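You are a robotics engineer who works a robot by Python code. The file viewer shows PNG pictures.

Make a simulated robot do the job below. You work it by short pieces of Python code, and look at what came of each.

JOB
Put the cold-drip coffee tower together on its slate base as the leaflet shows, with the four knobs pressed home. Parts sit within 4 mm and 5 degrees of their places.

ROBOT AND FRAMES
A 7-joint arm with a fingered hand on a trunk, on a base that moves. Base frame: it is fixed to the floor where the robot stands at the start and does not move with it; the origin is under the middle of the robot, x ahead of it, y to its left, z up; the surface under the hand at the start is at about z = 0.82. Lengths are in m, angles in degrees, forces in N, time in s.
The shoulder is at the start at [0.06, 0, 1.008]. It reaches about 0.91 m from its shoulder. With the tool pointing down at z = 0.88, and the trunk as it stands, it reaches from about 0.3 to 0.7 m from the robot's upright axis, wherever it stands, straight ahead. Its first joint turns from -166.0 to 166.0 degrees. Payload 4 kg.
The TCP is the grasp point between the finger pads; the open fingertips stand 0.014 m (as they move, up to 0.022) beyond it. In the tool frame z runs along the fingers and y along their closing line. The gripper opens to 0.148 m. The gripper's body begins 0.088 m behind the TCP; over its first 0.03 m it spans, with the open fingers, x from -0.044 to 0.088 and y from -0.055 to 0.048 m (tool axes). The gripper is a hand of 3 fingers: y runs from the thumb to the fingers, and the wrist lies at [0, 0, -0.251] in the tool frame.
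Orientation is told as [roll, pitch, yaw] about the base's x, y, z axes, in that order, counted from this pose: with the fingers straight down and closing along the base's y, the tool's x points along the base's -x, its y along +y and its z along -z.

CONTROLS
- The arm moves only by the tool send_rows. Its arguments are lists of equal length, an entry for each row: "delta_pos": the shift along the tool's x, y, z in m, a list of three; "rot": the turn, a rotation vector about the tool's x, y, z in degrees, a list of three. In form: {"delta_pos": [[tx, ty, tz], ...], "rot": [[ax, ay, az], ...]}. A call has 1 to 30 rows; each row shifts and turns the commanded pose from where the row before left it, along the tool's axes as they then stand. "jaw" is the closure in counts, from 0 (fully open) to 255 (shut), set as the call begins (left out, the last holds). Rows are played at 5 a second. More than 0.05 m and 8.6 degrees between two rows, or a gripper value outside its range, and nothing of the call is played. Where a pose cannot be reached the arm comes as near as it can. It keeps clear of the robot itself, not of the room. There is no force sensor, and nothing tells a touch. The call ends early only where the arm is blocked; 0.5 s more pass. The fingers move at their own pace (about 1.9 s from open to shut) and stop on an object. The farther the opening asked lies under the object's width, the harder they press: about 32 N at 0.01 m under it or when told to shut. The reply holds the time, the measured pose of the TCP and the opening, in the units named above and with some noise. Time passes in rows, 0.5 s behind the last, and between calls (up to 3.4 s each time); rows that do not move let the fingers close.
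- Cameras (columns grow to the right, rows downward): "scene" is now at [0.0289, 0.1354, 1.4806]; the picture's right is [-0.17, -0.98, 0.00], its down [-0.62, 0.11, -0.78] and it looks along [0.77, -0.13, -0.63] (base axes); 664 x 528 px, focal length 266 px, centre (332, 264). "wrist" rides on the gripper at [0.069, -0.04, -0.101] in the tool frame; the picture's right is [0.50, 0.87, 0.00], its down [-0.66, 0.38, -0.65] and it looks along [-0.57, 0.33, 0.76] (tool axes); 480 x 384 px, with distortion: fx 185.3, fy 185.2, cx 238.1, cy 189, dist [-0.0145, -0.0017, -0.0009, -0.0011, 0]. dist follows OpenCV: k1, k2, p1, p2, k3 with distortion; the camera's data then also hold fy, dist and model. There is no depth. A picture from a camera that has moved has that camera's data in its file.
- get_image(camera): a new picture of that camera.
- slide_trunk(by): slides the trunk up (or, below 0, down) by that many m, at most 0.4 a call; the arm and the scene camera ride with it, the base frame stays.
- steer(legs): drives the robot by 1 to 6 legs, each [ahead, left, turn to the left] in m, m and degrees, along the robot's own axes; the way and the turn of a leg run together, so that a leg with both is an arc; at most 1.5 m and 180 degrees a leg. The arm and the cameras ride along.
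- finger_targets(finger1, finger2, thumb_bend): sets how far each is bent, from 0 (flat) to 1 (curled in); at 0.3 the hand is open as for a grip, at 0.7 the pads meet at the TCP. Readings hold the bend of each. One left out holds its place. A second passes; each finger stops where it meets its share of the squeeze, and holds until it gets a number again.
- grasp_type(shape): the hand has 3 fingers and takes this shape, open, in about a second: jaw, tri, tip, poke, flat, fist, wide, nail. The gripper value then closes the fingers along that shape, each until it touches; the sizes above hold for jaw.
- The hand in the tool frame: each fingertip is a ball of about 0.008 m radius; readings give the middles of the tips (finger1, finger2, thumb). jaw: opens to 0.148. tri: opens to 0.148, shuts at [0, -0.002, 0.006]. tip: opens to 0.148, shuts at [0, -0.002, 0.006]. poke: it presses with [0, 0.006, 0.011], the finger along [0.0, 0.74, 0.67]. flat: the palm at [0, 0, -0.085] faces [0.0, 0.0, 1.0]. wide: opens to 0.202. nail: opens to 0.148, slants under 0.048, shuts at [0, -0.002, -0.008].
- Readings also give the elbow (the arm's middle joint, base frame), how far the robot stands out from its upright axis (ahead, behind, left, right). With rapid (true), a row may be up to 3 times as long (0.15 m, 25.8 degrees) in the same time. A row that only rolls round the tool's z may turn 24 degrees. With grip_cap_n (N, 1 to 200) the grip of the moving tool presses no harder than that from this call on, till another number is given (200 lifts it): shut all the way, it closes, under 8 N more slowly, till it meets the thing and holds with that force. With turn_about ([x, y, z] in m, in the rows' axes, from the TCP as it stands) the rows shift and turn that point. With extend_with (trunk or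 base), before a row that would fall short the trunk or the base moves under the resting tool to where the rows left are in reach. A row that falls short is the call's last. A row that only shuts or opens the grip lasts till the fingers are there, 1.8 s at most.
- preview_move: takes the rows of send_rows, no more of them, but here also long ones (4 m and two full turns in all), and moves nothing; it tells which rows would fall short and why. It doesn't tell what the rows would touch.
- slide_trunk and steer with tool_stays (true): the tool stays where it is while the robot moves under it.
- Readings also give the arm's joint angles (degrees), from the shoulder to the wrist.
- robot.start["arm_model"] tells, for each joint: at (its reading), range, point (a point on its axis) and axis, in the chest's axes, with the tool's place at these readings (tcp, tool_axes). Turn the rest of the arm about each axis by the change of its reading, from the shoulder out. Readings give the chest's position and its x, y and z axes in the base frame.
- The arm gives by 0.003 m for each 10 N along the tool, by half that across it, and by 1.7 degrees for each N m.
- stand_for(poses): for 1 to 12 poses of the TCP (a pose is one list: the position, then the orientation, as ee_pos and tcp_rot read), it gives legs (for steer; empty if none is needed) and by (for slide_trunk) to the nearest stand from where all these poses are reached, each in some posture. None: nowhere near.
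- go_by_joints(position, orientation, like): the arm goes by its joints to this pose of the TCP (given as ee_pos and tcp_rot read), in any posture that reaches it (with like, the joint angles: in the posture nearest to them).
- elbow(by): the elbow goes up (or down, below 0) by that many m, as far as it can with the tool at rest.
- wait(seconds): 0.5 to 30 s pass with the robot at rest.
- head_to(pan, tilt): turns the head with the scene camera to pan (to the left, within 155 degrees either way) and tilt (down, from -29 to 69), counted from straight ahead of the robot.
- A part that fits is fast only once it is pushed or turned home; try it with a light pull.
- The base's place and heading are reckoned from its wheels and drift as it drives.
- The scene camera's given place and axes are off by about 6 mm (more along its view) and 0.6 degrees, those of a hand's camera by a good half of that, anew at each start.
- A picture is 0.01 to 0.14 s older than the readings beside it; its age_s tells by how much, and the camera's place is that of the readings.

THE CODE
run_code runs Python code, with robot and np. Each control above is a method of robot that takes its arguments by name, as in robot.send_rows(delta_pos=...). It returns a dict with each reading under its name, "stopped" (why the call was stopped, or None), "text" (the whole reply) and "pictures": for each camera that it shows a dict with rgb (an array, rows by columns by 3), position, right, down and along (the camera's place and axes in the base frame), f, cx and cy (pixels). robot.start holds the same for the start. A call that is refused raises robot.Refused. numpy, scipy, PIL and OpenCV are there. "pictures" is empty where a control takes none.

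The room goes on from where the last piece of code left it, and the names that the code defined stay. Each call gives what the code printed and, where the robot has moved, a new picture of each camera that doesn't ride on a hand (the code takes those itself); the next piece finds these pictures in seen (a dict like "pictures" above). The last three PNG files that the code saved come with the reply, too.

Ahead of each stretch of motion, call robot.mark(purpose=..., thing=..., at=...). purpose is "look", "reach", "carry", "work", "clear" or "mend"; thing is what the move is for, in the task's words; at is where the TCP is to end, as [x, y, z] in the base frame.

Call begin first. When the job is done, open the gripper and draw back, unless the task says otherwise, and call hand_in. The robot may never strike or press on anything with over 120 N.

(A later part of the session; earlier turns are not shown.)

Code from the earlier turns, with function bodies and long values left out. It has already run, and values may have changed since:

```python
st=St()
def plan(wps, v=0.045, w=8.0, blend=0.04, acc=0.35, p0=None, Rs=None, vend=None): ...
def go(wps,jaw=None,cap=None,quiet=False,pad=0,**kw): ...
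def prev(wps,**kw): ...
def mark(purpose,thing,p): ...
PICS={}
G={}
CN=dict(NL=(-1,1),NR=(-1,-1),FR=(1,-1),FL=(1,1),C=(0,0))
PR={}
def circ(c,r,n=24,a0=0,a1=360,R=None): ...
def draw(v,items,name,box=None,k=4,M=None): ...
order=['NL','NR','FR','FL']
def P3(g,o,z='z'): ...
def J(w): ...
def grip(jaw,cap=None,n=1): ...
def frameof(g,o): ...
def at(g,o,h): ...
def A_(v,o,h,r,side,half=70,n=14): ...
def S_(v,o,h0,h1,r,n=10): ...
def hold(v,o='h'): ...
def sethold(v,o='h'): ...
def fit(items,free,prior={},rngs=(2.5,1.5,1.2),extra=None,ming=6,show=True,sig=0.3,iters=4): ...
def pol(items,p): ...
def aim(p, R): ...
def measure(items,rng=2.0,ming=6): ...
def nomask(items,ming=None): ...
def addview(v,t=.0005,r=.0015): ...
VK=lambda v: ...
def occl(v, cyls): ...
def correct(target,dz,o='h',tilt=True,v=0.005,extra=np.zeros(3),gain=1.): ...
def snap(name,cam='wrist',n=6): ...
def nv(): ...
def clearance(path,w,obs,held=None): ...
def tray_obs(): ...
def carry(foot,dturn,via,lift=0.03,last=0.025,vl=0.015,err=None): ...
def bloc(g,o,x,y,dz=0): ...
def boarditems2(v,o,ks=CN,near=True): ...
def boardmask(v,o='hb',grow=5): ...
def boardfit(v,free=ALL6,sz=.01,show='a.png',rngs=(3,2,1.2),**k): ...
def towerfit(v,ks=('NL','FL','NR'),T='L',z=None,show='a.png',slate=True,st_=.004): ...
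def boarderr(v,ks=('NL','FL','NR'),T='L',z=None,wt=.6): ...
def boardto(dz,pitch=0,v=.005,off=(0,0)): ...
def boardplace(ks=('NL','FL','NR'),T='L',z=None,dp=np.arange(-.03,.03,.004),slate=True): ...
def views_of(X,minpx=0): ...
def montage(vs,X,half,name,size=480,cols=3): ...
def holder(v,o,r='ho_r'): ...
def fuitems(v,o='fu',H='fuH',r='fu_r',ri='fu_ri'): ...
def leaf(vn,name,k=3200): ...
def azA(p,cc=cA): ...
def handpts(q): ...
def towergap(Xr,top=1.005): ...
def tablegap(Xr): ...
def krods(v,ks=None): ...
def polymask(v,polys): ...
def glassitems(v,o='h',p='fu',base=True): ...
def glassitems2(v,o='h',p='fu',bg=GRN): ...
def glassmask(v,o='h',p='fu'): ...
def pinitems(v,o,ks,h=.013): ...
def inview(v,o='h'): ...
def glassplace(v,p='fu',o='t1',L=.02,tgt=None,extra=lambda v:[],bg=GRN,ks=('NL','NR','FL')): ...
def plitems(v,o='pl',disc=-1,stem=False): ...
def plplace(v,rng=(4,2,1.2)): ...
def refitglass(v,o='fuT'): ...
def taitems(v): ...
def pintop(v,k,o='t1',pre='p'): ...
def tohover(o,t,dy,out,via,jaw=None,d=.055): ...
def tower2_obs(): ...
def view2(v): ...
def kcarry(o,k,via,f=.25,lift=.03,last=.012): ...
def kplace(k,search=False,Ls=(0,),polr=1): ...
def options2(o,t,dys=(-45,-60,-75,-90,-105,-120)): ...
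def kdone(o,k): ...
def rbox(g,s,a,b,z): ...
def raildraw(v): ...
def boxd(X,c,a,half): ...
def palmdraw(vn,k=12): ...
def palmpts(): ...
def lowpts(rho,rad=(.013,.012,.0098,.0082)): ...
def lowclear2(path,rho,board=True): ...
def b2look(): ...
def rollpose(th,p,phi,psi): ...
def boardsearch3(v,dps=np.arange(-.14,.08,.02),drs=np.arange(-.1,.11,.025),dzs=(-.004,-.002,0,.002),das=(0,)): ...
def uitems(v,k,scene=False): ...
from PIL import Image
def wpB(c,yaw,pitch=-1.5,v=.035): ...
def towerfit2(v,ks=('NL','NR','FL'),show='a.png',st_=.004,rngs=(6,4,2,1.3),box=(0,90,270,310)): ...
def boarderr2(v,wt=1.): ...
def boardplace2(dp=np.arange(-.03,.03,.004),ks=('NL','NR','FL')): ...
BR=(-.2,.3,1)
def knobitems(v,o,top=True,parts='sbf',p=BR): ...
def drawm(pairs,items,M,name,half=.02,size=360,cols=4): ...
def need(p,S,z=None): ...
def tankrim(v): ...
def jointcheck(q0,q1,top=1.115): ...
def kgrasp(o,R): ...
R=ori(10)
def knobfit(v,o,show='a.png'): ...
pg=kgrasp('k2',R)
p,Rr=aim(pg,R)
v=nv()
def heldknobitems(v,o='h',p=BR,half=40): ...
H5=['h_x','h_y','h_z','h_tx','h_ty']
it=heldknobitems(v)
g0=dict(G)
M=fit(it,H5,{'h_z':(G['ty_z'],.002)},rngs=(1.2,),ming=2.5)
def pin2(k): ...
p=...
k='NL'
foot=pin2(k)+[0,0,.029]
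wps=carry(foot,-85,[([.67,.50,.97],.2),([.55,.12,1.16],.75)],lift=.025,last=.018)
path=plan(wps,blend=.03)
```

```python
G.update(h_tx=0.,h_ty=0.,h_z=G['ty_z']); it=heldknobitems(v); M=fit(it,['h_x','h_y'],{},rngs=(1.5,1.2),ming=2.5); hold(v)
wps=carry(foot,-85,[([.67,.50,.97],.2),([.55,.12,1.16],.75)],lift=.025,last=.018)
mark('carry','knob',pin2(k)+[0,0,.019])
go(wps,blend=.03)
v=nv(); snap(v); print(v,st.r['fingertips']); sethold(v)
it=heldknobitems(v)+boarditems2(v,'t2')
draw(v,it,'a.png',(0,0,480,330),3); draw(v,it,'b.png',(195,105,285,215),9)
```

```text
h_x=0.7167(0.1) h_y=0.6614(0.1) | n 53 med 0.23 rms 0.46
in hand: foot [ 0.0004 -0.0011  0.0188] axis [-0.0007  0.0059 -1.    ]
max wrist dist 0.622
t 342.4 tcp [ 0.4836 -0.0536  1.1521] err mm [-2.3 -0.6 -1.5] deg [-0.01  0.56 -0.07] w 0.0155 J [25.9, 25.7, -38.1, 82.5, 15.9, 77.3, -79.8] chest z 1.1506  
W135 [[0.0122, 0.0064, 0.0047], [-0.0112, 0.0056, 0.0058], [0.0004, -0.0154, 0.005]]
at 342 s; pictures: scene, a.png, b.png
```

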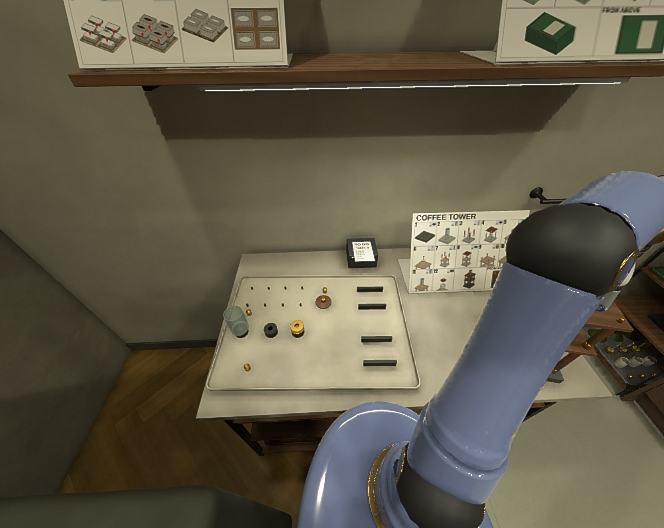

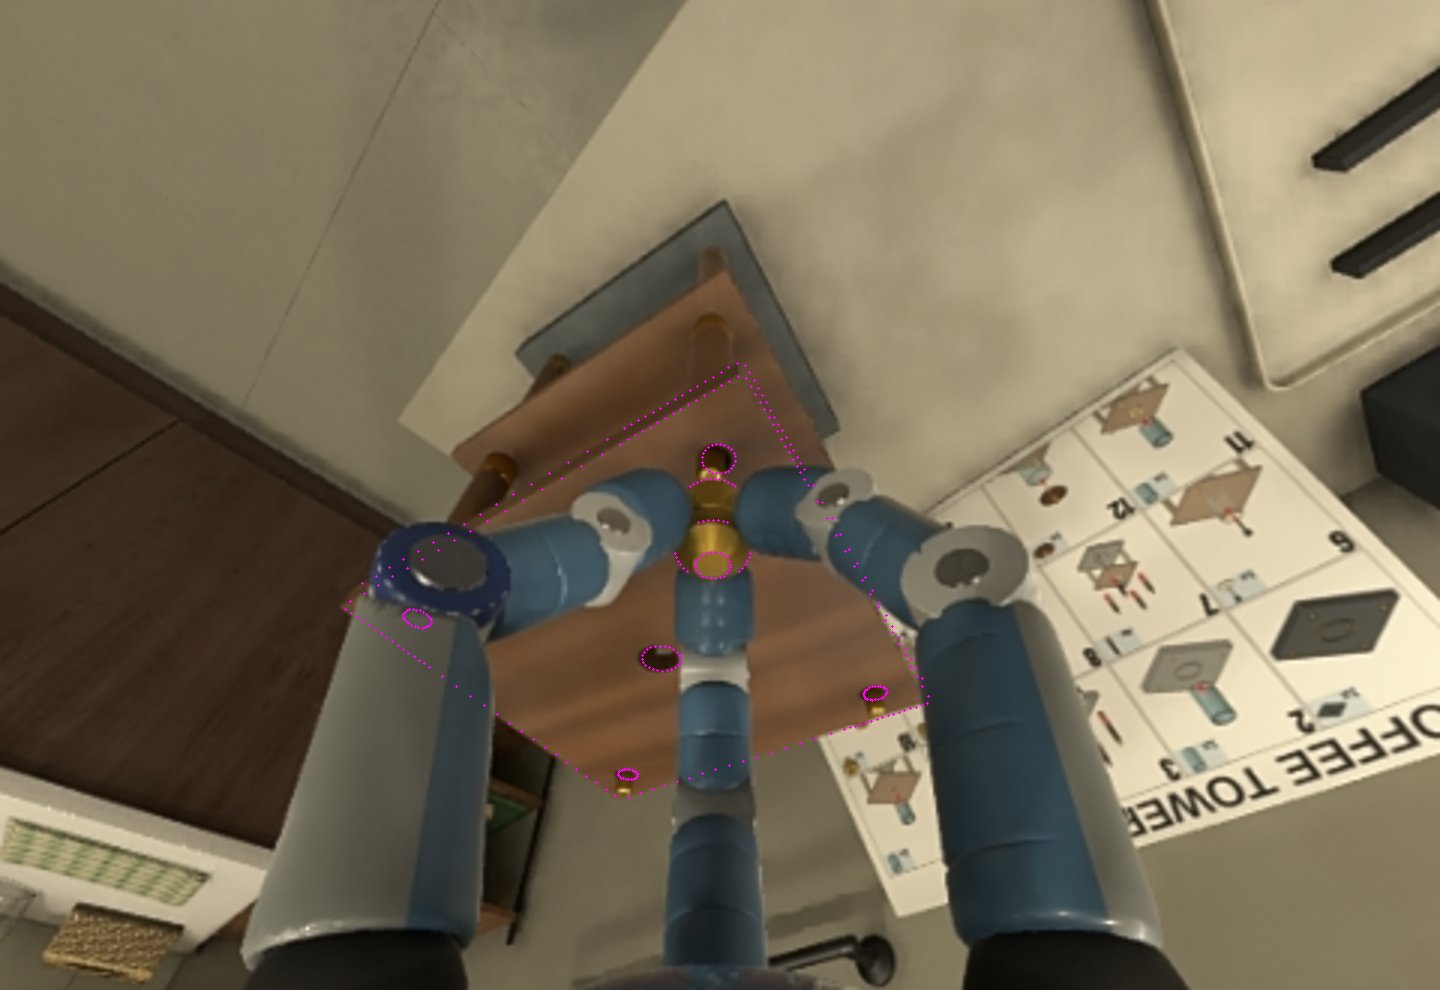

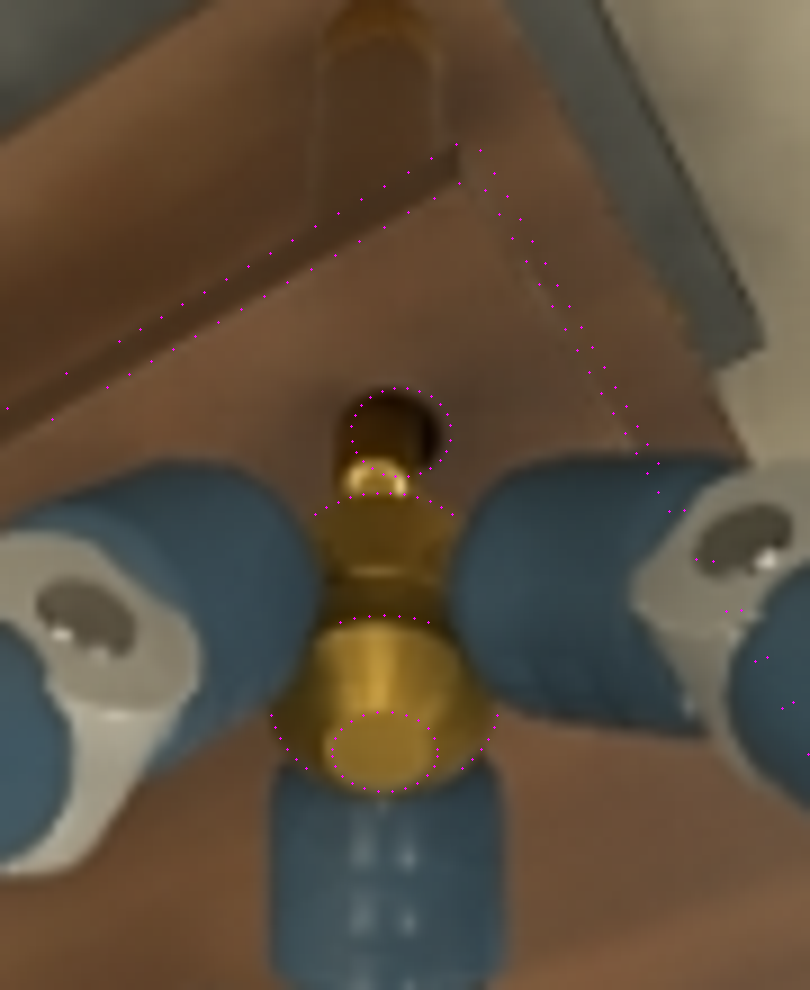

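```python
G['nq']=.0029
def knobmask(v,o='h'): return occl(v,[(P3(G,o),at(G,o,'kt'),G['kr']+.0008)])
def npin(v,k,top=True):
    o='n'+k; it=pol(S_(v,o,.001,.006,'pr',5),(1,.7,1))
    if top: it+=pol(A_(v,o,'nH','nq','near',80,10),-1)
    return it
def heldknob(v,sz=.0004,stl=.012,sxy=.001,rngs=(1.5,1.2),p=BR):
    hp0=st.hp.copy(); sethold(v); it=heldknobitems(v,p=p)
    pr={'h_z':(G['h_z'],sz),'h_tx':(G['h_tx'],stl),'h_ty':(G['h_ty'],stl),'h_x':(G['h_x'],sxy),'h_y':(G['h_y'],sxy)}
    M=fit(it,H5,pr,rngs=rngs,ming=2.5); hold(v); st.moved=np.linalg.norm(st.hp-hp0); return it,M
def topview(v,k=None,fitpin=True,mask=None,rngs=(4,2,1.2),low=True):
    P=PICS[v]; m0=P['mask'].copy(); mask=knobmask(v) if mask is None else mask
    it=boarditems2(v,'t2',ks=('C',))+pinitems(v,'t2',[x for x in order if x not in placedN])
    itl=[]
    P['mask']=mask; addview(v,.002,.003); M=fit(it,VK(v),PR,rngs=rngs,show=VK(v)[:3],ming=3)
    if k and fitpin:
        o='n'+k; ip=nomask(npin(v,k),2.5); p0=P3(G,o).copy()
        M+=fit(ip,[o+'_x',o+'_y'],{o+'_x':(p0[0],.001),o+'_y':(p0[1],.001)},rngs=(2,1.5,1.2),ming=2.5,show=False); it+=ip
        print('pin - hole mm',np.round((P3(G,o)-pin2(k))*1e3,1))
    P['mask']=m0; return it,M
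placedN={}
def knobplace(v,k,fitpin=True,**kw):
    if v not in PICS: snap(v)
    for key in VK(v): G.pop(key,None)
    it,M=heldknob(v,**kw); it1,M1=topview(v,k,fitpin); inview(v)
    e=P3(G,'n'+k)-P3(G,'h'); print('pin foot - knob foot mm',np.round(e*1e3,1),'tilt deg',np.degrees([G['h_tx'],G['h_ty']]).round(2),'moved %.1f'%(st.moved*1e3))
    draw(v,it+it1,'a.png',(100,70,320,280),5,M+M1); draw(v,it+it1,'b.png',(205,130,275,205),13,M+M1); return e
e=knobplace(v,'NL')
```

```text
h_x=0.4821(0.2) h_y=-0.0542(0.2) h_z=1.1333(0.3) h_tx=0.0117(7.3) h_ty=-0.0160(7.7) | n 48 med 0.20 rms 0.34
in hand: foot [-0.0001 -0.0011  0.0194] axis [-0.0163  0.0055 -0.9999]
W135_tx=0.0004(0.1) W135_ty=0.0011(0.1) W135_tz=0.0006(0.4) | n 114 med 0.12 rms 0.20
pin - hole mm [-0.6 -1.4  0. ]
pin foot - knob foot mm [  1.3  -2.2 -28.2] tilt deg [ 0.77 -1.05] moved 0.8
at 342 s; pictures: a.png, b.png
```

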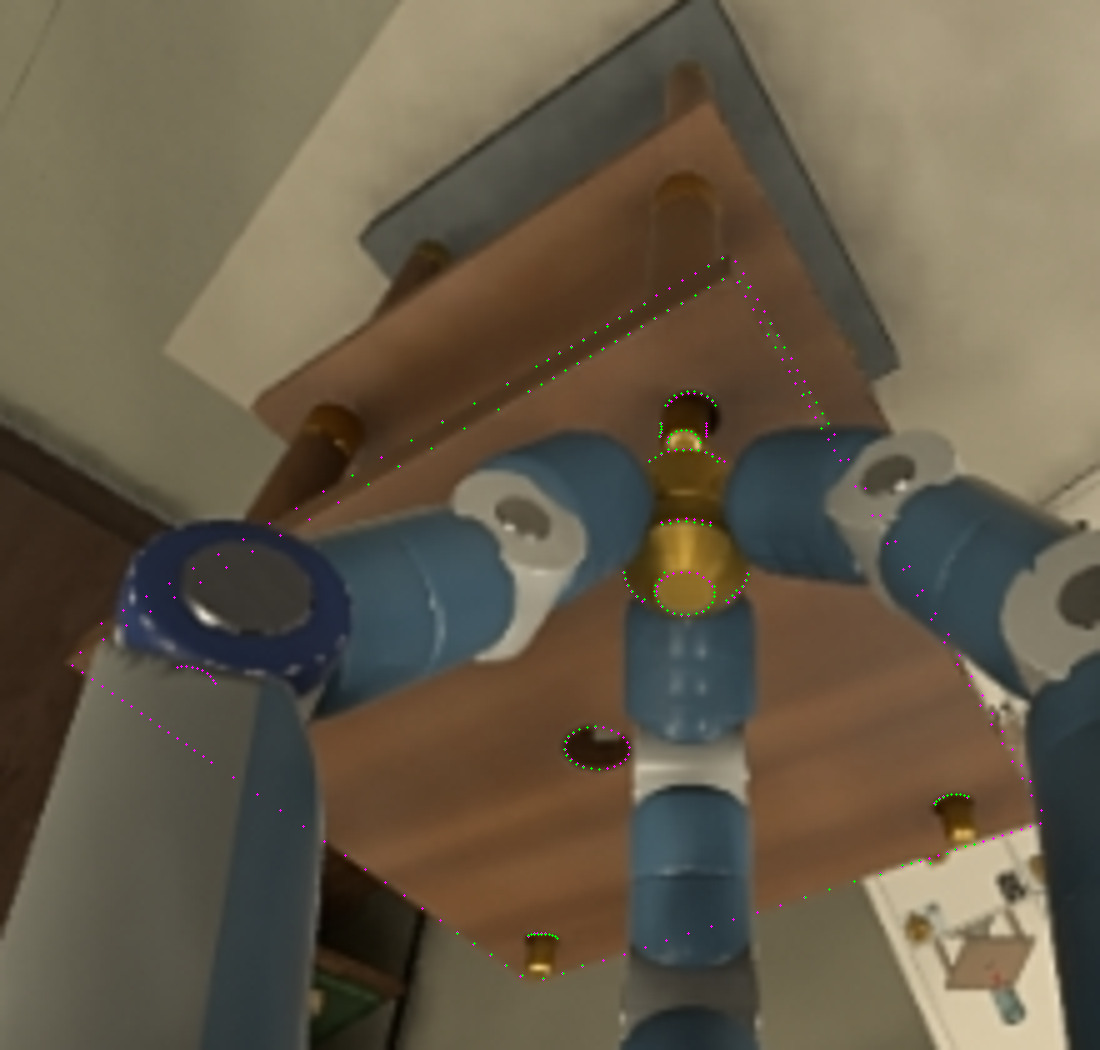

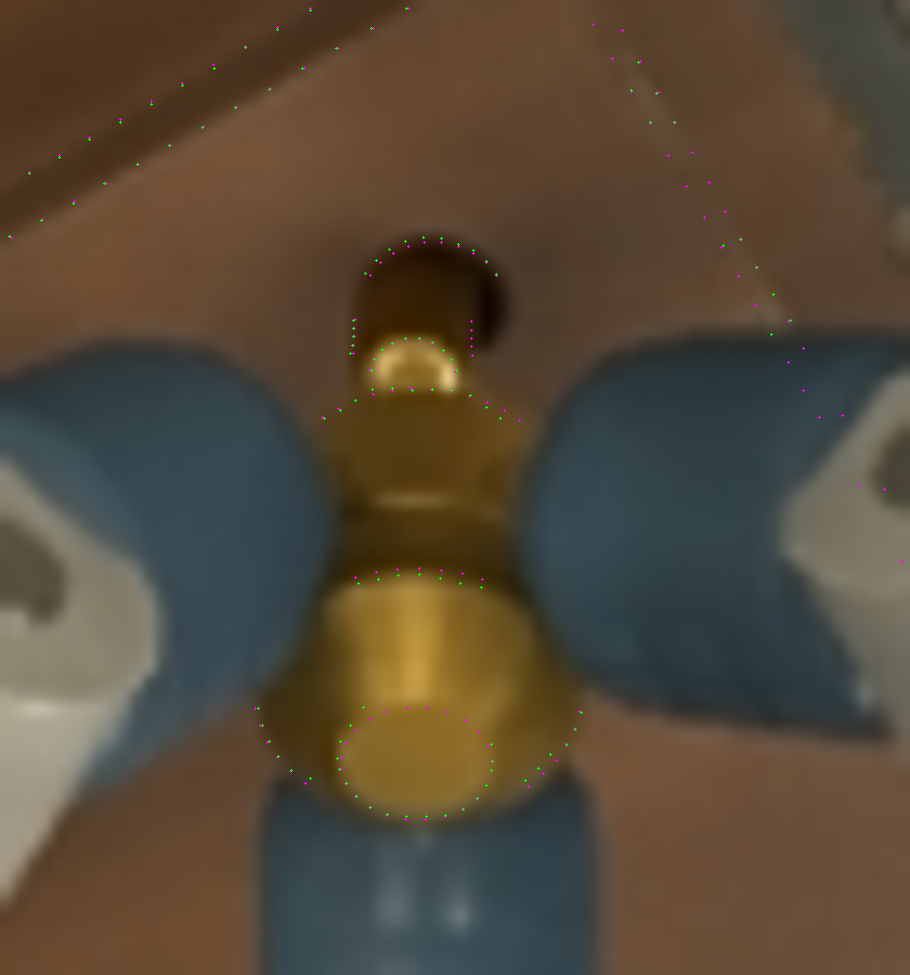

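```python
p=pin2('NL'); G['nNL_x']=p[0]-.0007; G['nNL_y']=p[1]-.0011
G['h_tx']*=.6; G['h_ty']*=.6
correct(P3(G,'nNL'),.0165,v=.006)
v=nv(); e=knobplace(v,'NL',fitpin=False)
```

```text
shift mm [  1.2  -1.9 -16.5] turn deg 0.78
t 344.0 tcp [ 0.4865 -0.0548  1.1365] err mm [-0.5 -0.2 -0.6] deg [ 0.15  0.48 -0.08] w 0.0155 J [25.8, 26.1, -37.7, 84.8, 16.3, 74.1, -80.1] chest z 1.1506  
h_x=0.4846(0.2) h_y=-0.0558(0.2) h_z=1.1167(0.3) h_tx=0.0147(7.9) h_ty=-0.0164(8.0) | n 45 med 0.25 rms 0.44
in hand: foot [-0.0002 -0.0012  0.0199] axis [-0.0286  0.0139 -0.9995]
W136_tx=0.0002(0.1) W136_ty=0.0011(0.1) W136_tz=0.0009(0.3) | n 115 med 0.13 rms 0.20
pin foot - knob foot mm [ -1.   -0.2 -11.8] tilt deg [ 1.01 -1.19] moved 0.5
at 344 s; pictures: scene, a.png, b.png
```

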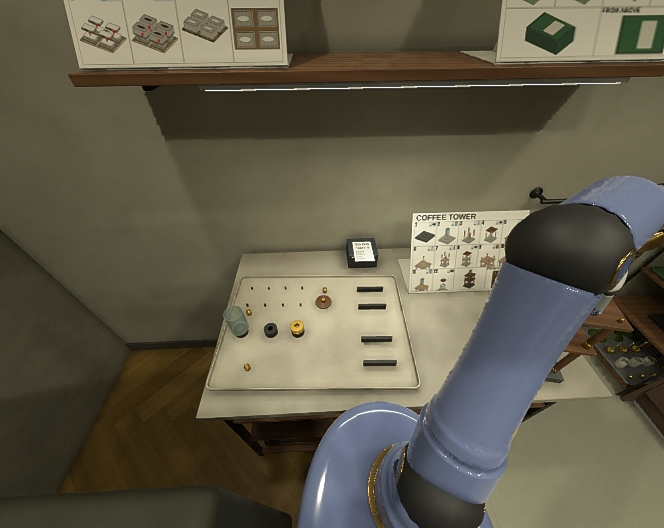

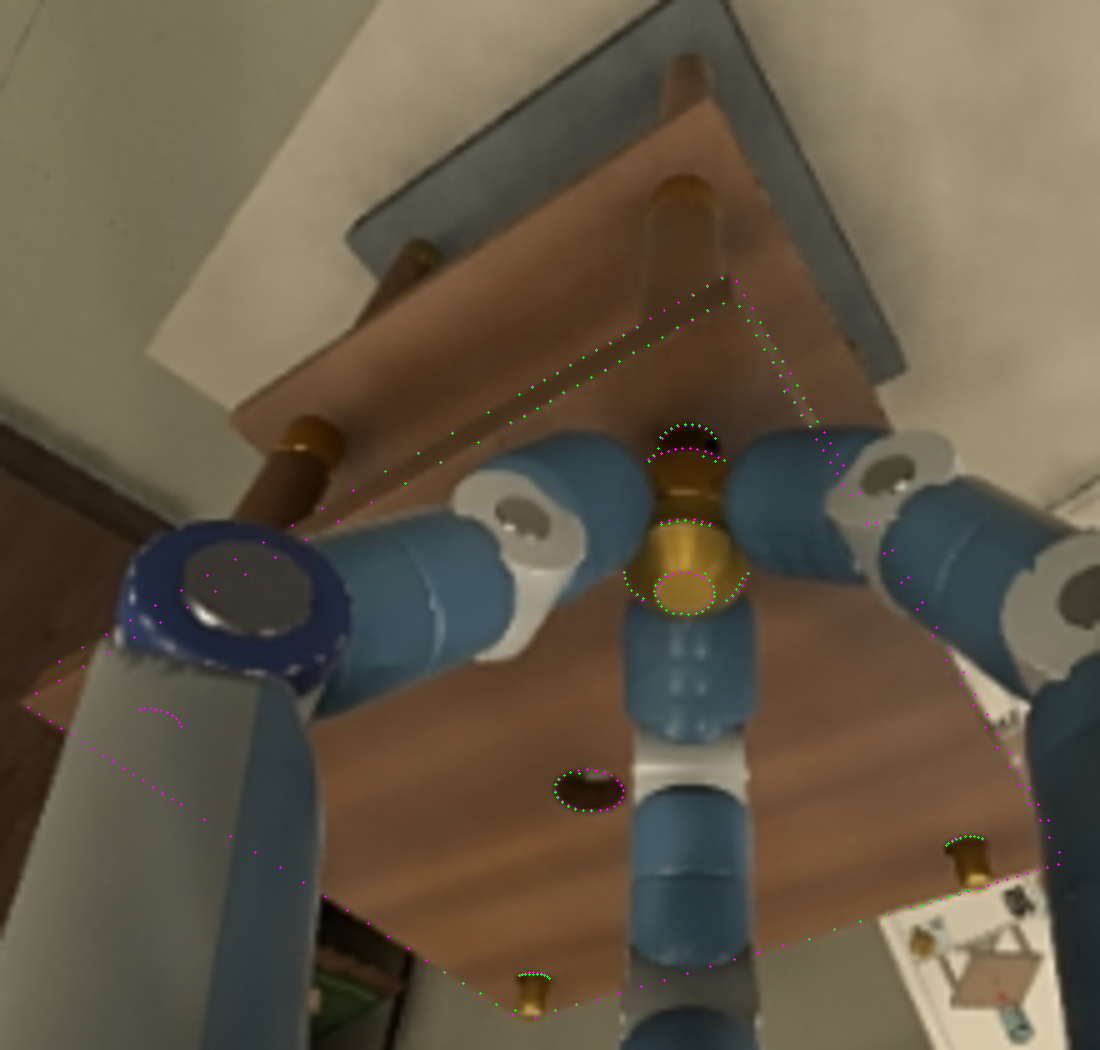

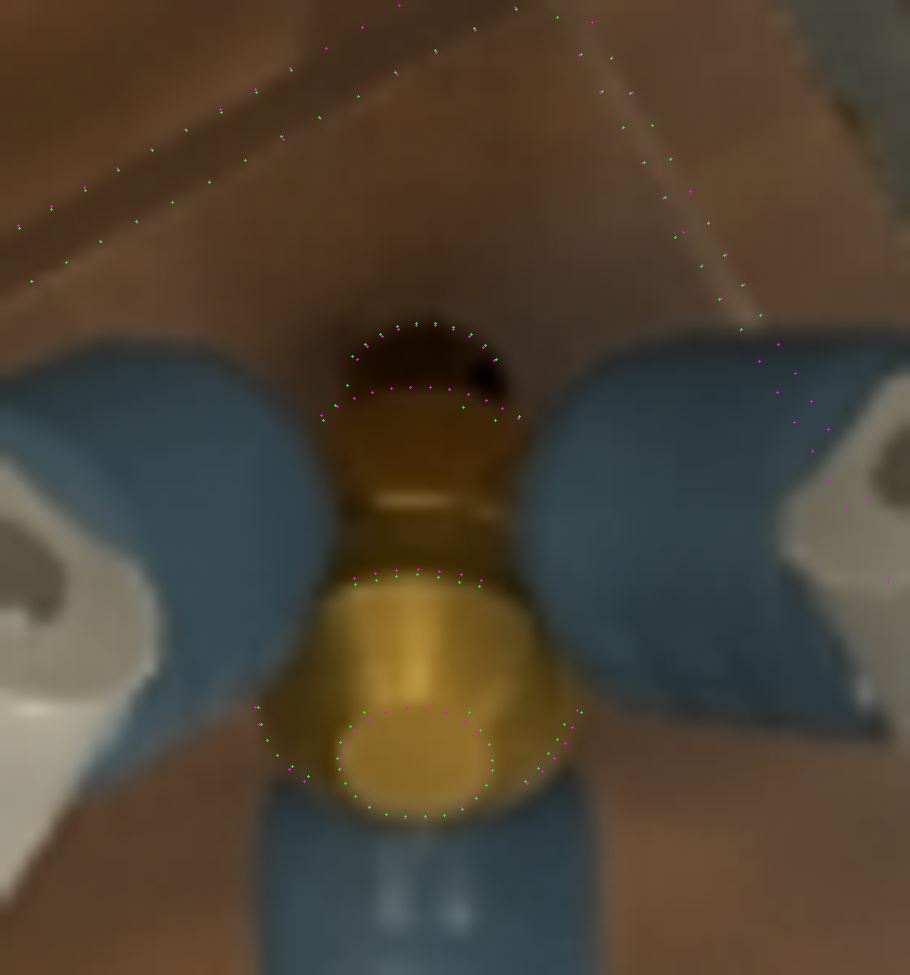

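```python
st.hp=np.array([0.,-.0011,.0193]); st.ha=np.array([-.012,.006,-1.]); st.ha/=np.linalg.norm(st.ha); st.hp0,st.ha0=st.hp.copy(),st.ha.copy()
d=np.array([-.0006,-.0004,0]); p=st.p.copy()
go([(p+d+[0,0,-.003],None,.003),(p+d+[0,0,-.0085],None,.003)],acc=1,blend=.001)
def kp(k,**kw):
    st.hp,st.ha=st.hp0.copy(),st.ha0.copy(); v=nv(); return knobplace(v,k,**kw)
e=kp('NL',fitpin=False,p=None); print(st.r['fingertips'])
```

```text
t 345.0 tcp [ 0.4859 -0.0561  1.1279] err mm [-0.5 -1.1 -0.7] deg [ 0.25  0.5  -0.08] w 0.0156 J [25.9, 26.5, -37.4, 85.8, 16.6, 72.8, -80.3] chest z 1.1506  
h_x=0.4848(0.2) h_y=-0.0562(0.2) h_z=1.1083(0.3) h_tx=0.0194(7.8) h_ty=-0.0201(8.3) | n 44 med 0.24 rms 0.33
in hand: foot [-0.0001 -0.0014  0.0198] axis [-0.0313  0.0177 -0.9994]
W137_tx=-0.0011(0.1) W137_ty=0.0013(0.1) W137_tz=0.0002(0.3) | n 89 med 0.11 rms 0.20
pin foot - knob foot mm [ 0.  -0.1 -2.8] tilt deg [ 1.21 -1.23] moved 0.6
[[0.0122, 0.0064, 0.0047], [-0.0112, 0.0056, 0.0058], [0.0004, -0.0154, 0.005]]
at 345 s; pictures: scene, a.png, b.png
```

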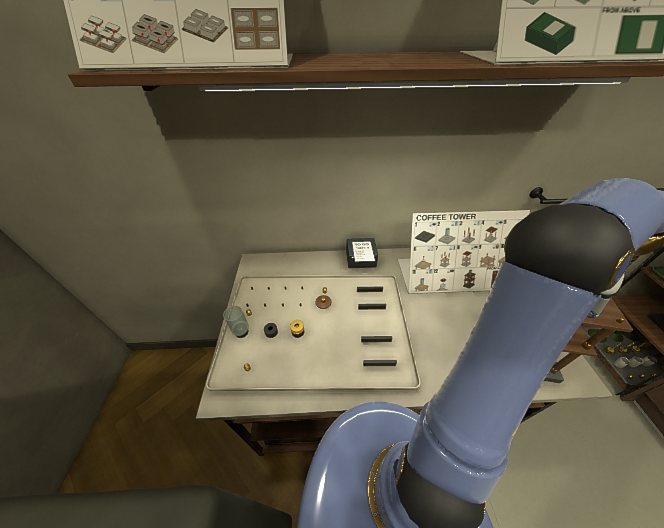

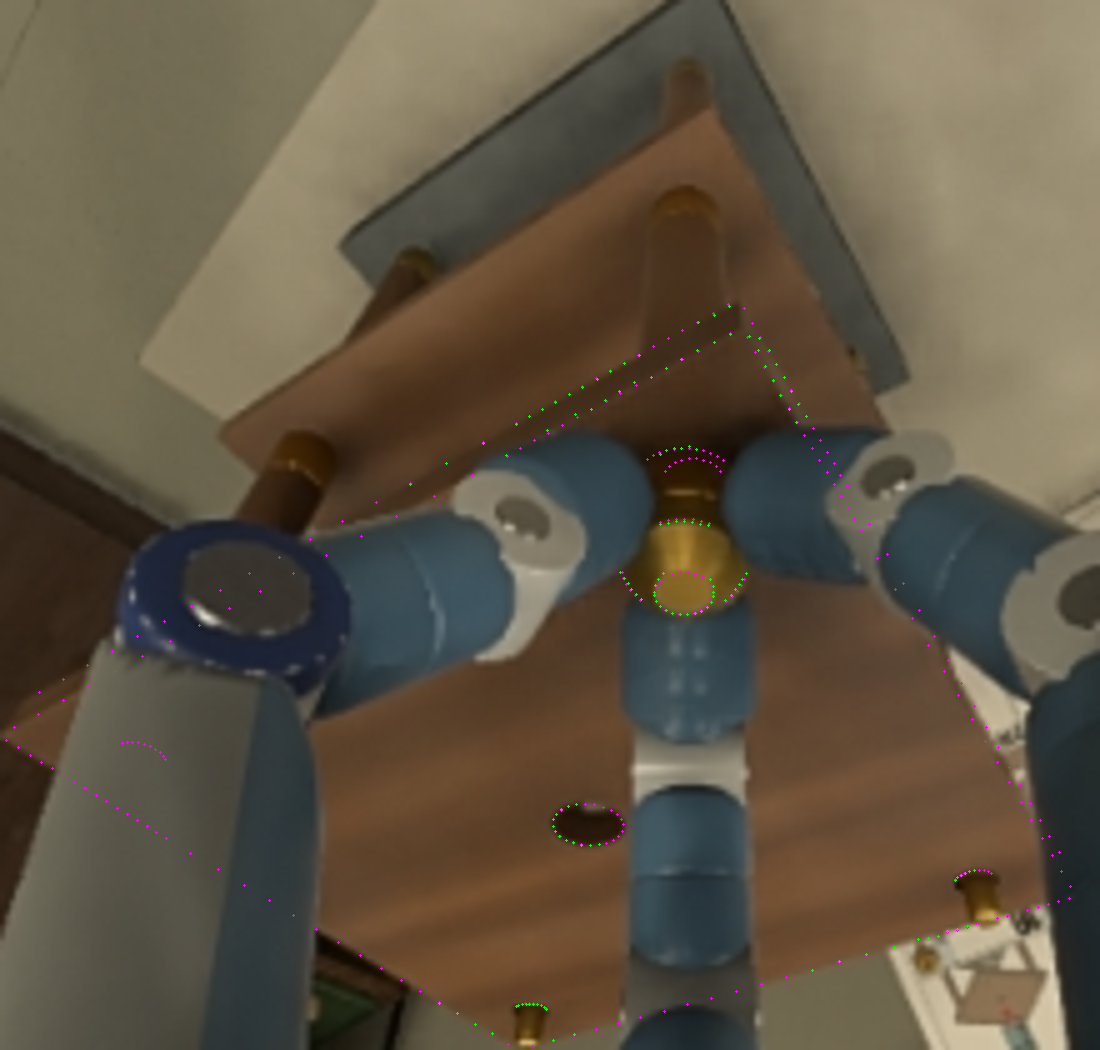

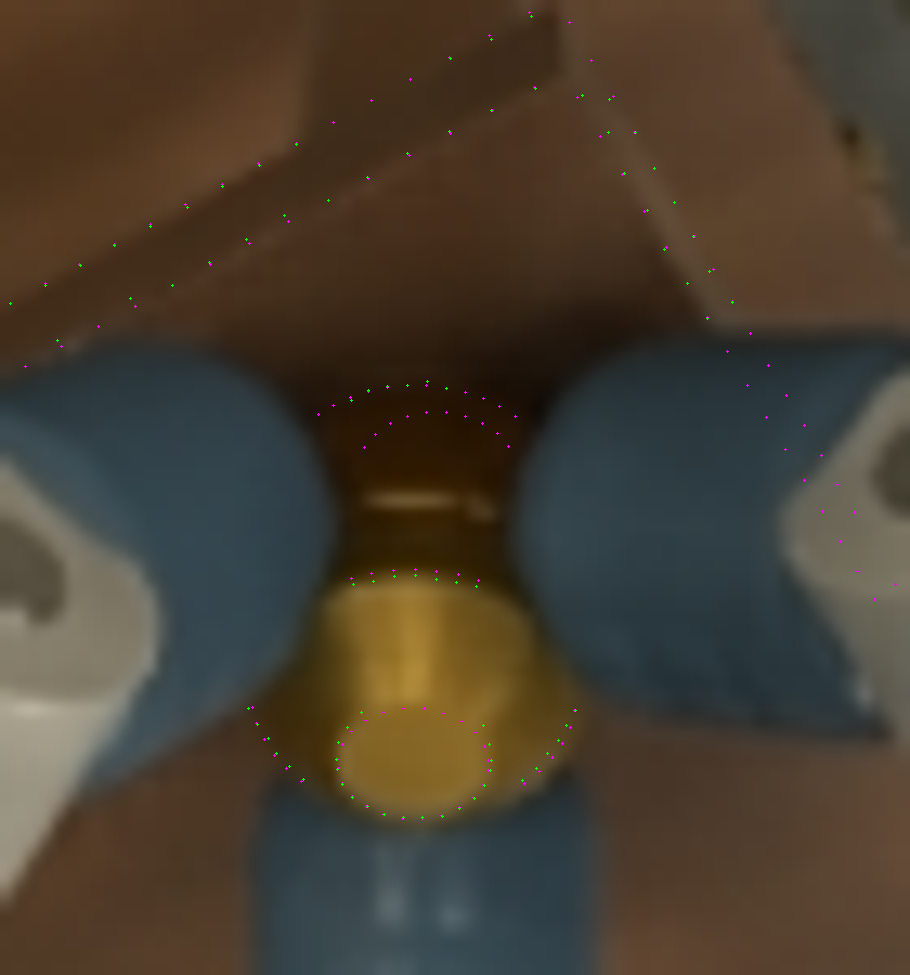

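```python
mark('work','knob',pin2('NL')+[0,0,.019])
p=st.p.copy()
go([(p+[0,0,-.0075],None,.002)],acc=1,cap=30,jaw=255)
e=kp('NL',fitpin=False,p=None,sz=.001); print(st.r['fingertips'])
```

```text
t 346.1 tcp [ 0.4862 -0.0543  1.1242] err mm [-0.2  0.7  3.1] deg [-0.11  0.3  -0.18] w 0.0164 J [25.8, 26.5, -37.3, 86.6, 16.5, 71.9, -80.3] chest z 1.1495  
h_x=0.4849(0.2) h_y=-0.0555(0.2) h_z=1.1055(0.4) h_tx=0.0288(7.6) h_ty=-0.0021(7.7) | n 47 med 0.20 rms 0.36
in hand: foot [-0.0005 -0.0007  0.0192] axis [-0.0227  0.0321 -0.9992]
W138_tx=-0.0007(0.1) W138_ty=0.0002(0.1) W138_tz=-0.0000(0.3) | n 76 med 0.17 rms 0.26
pin foot - knob foot mm [-0.5  0.3  0.3] tilt deg [ 1.76 -0.31] moved 0.6
[[0.0108, 0.0072, 0.0044], [-0.0091, 0.0058, 0.0051], [-0.0001, -0.0139, 0.0045]]
at 346 s; pictures: scene, a.png, b.png
```

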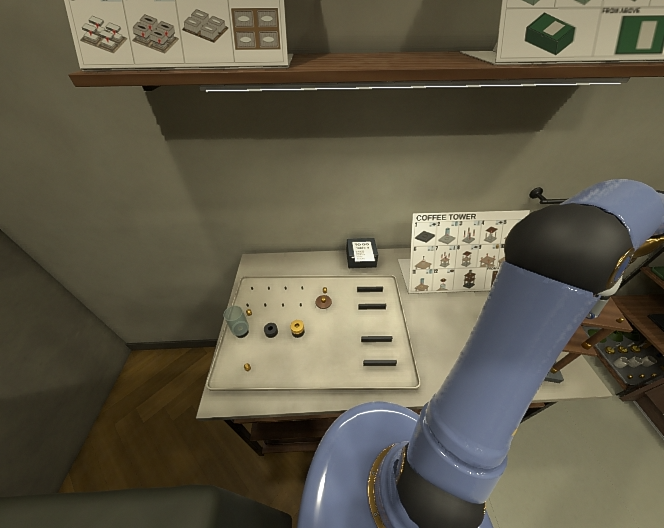

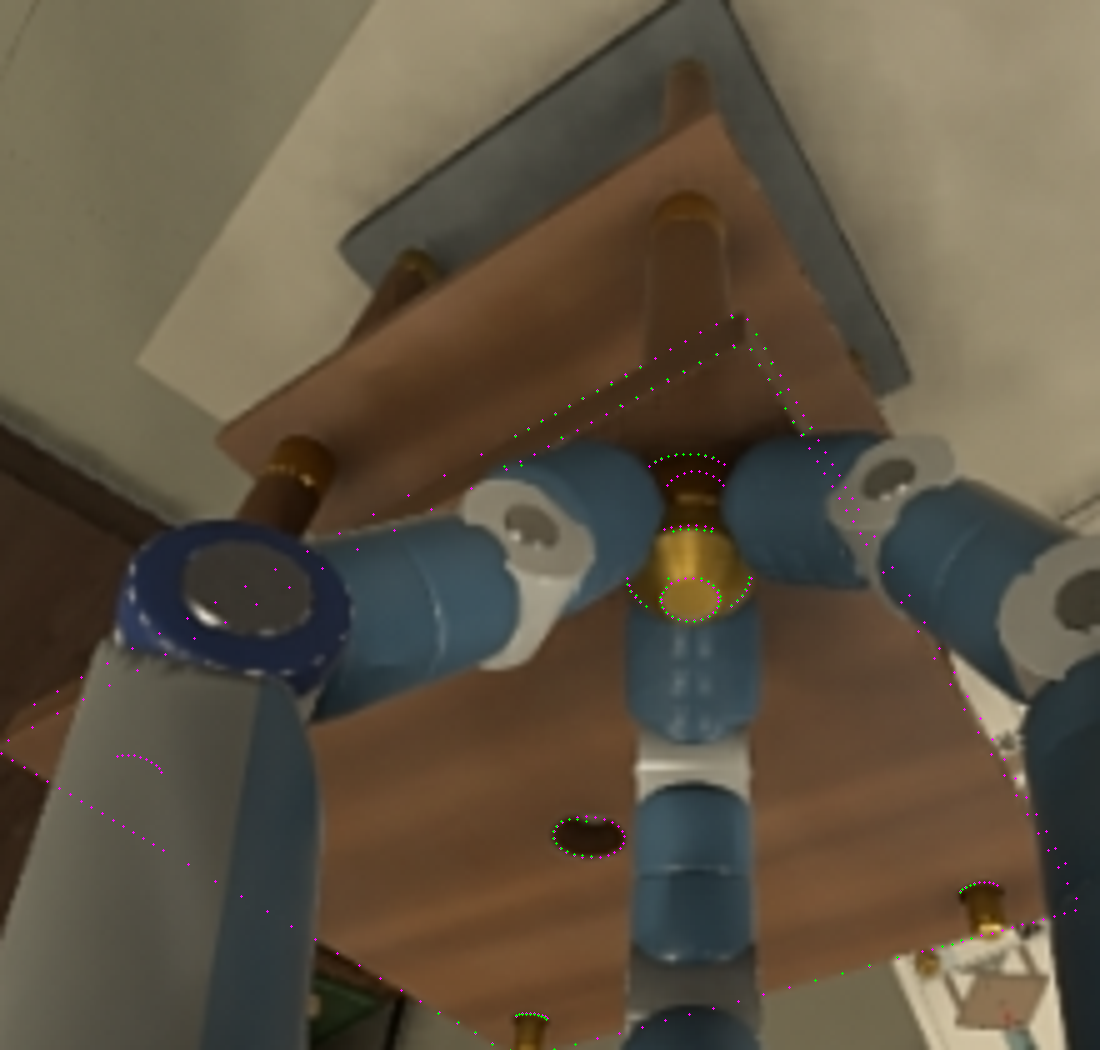

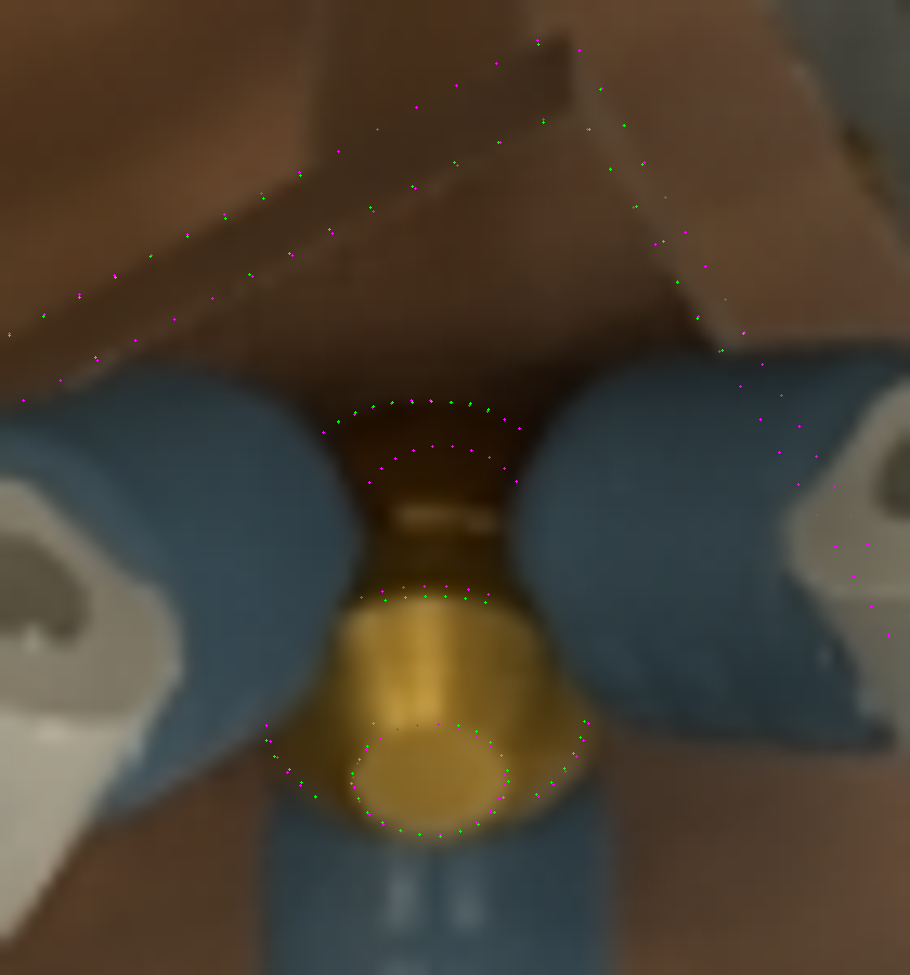

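```python
go([(st.p+[0,0,-.005],None,.0025)],acc=1)
e=kp('NL',fitpin=False,p=None,sz=.001); print(st.r['fingertips'])
```

```text
t 346.9 tcp [ 0.4861 -0.0545  1.1236] err mm [-0.2  0.5  7.5] deg [-0.11  0.3  -0.08] w 0.0167 J [25.9, 26.4, -37.2, 86.8, 16.5, 71.5, -80.4] chest z 1.1494  
h_x=0.4845(0.2) h_y=-0.0553(0.2) h_z=1.1049(0.4) h_tx=0.0183(7.8) h_ty=0.0019(7.5) | n 42 med 0.11 rms 0.23
in hand: foot [ 0.0001 -0.0006  0.0182] axis [-0.0163  0.0224 -0.9996]
W139_tx=-0.0006(0.1) W139_ty=0.0005(0.1) W139_tz=0.0010(0.3) | n 73 med 0.11 rms 0.24
pin foot - knob foot mm [-0.2 -0.2 -0.1] tilt deg [1.02 0.03] moved 1.3
[[0.0108, 0.0072, 0.0044], [-0.0101, 0.0071, 0.0048], [0.0002, -0.0132, 0.0043]]
at 347 s; pictures: scene, a.png, b.png
```

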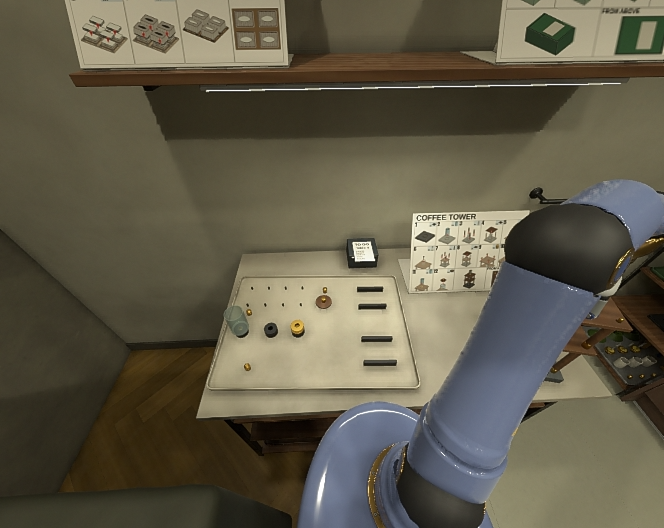

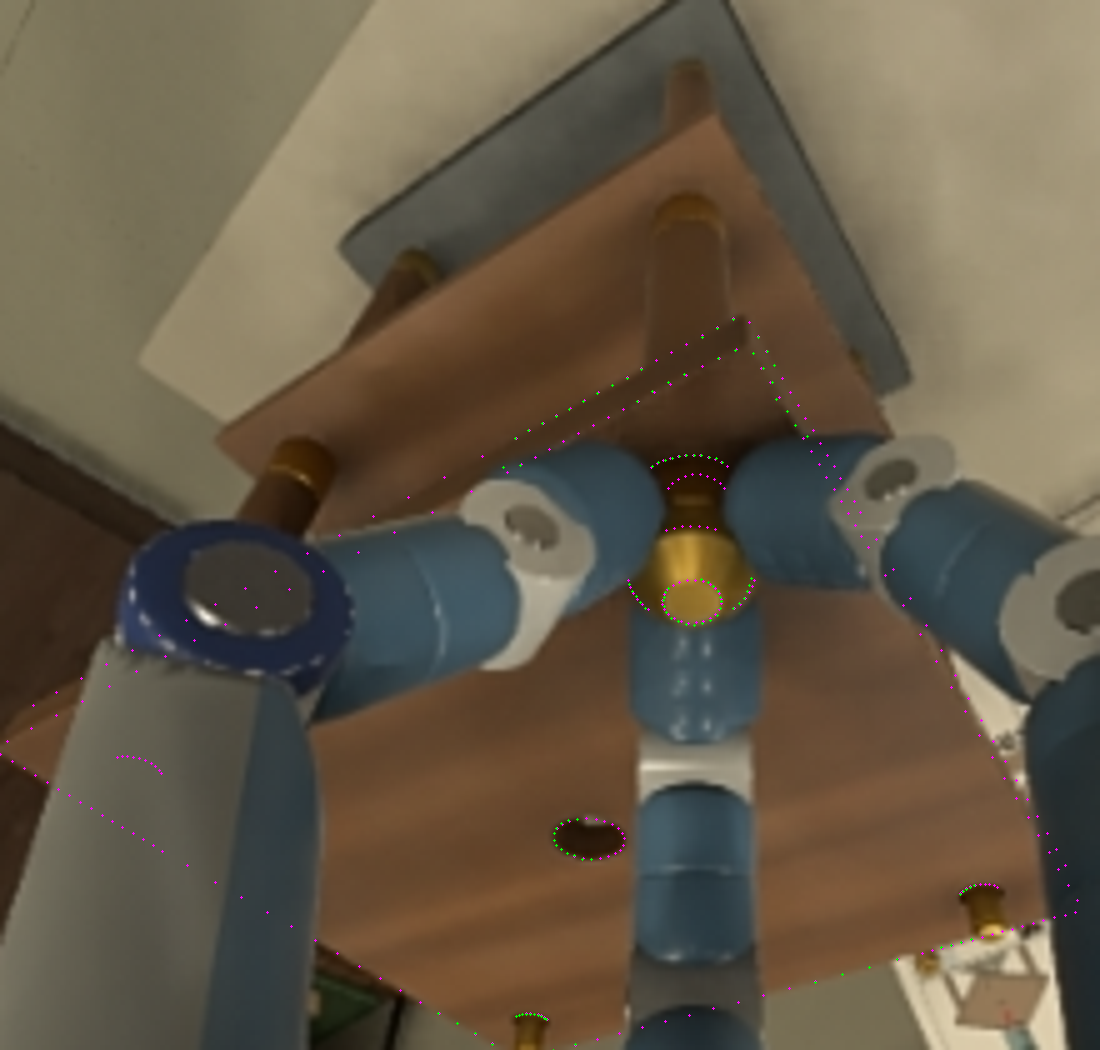

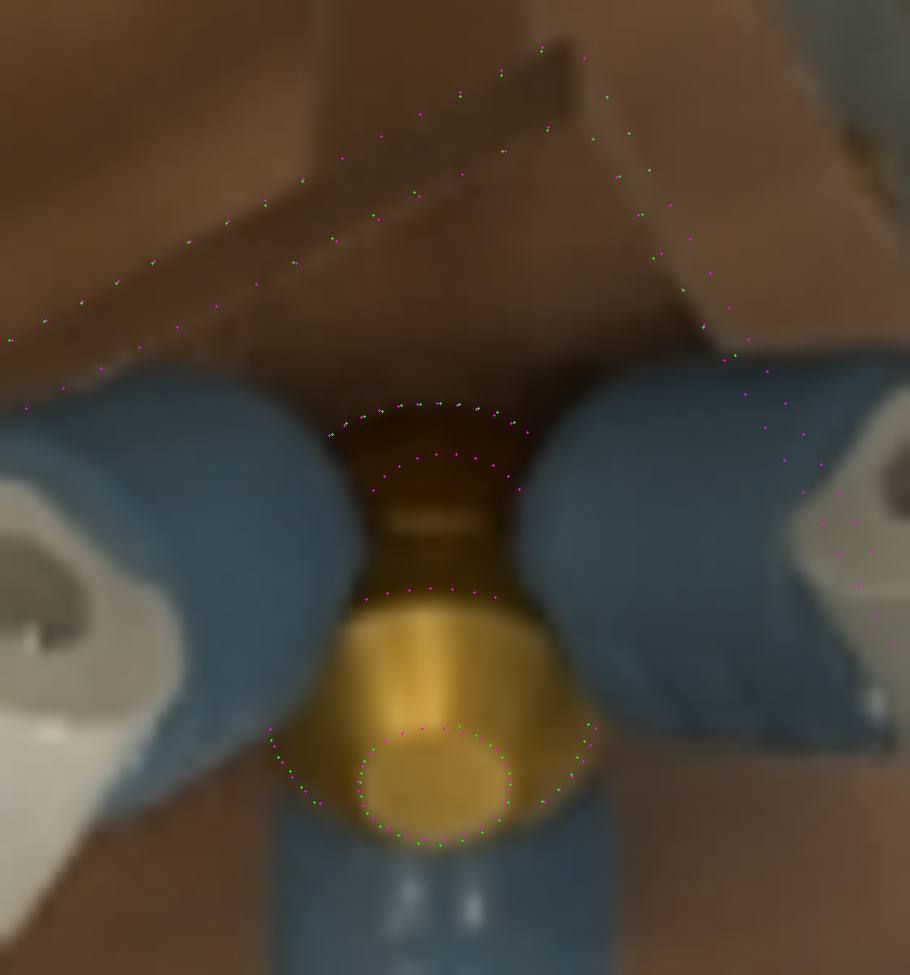

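```python
vp='W139'
go([(st.p+[0,0,-(st.p[2]-st.mp[2])+.0007],None,.004),(st.p+[0,0,-(st.p[2]-st.mp[2])+.0007+.004],None,.002)],acc=1,blend=.001,cap=6,jaw=255)
e=kp('NL',fitpin=False,p=None,sz=.002,rngs=(3,1.5,1.2)); print(st.r['fingertips']); v='W140'
a=np.hstack([np.array(Image.fromarray(PICS[x]['rgb']).crop((170,70,300,210)).resize((780,840),Image.BICUBIC)) for x in(vp,v)]); Image.fromarray(np.clip(255*(a/255.)**.7,0,255).astype(np.uint8)).save('c.png')
```

```text
t 348.2 tcp [ 0.4855 -0.0559  1.1268] err mm [-0.9 -0.8 -1. ] deg [0.06 0.04 0.03] w 0.0149 J [26.3, 26.2, -37.1, 86.3, 16.7, 72.2, -80.6] chest z 1.1507  
h_x=0.4839(0.2) h_y=-0.0564(0.3) h_z=1.1058(0.4) h_tx=0.0289(7.3) h_ty=-0.0185(7.6) | n 48 med 0.18 rms 0.27
in hand: foot [-0.     -0.0012  0.0205] axis [-0.0366  0.0331 -0.9988]
W140_tx=-0.0001(0.1) W140_ty=0.0013(0.1) W140_tz=0.0001(0.3) | n 80 med 0.12 rms 0.28
pin foot - knob foot mm [-0.1  0.1 -0.1] tilt deg [ 1.82 -1.15] moved 1.2
[[0.0133, 0.007, 0.0057], [-0.0108, 0.0069, 0.0053], [0.0003, -0.0153, 0.0051]]
at 348 s; pictures: scene, a.png, b.png, c.png
```

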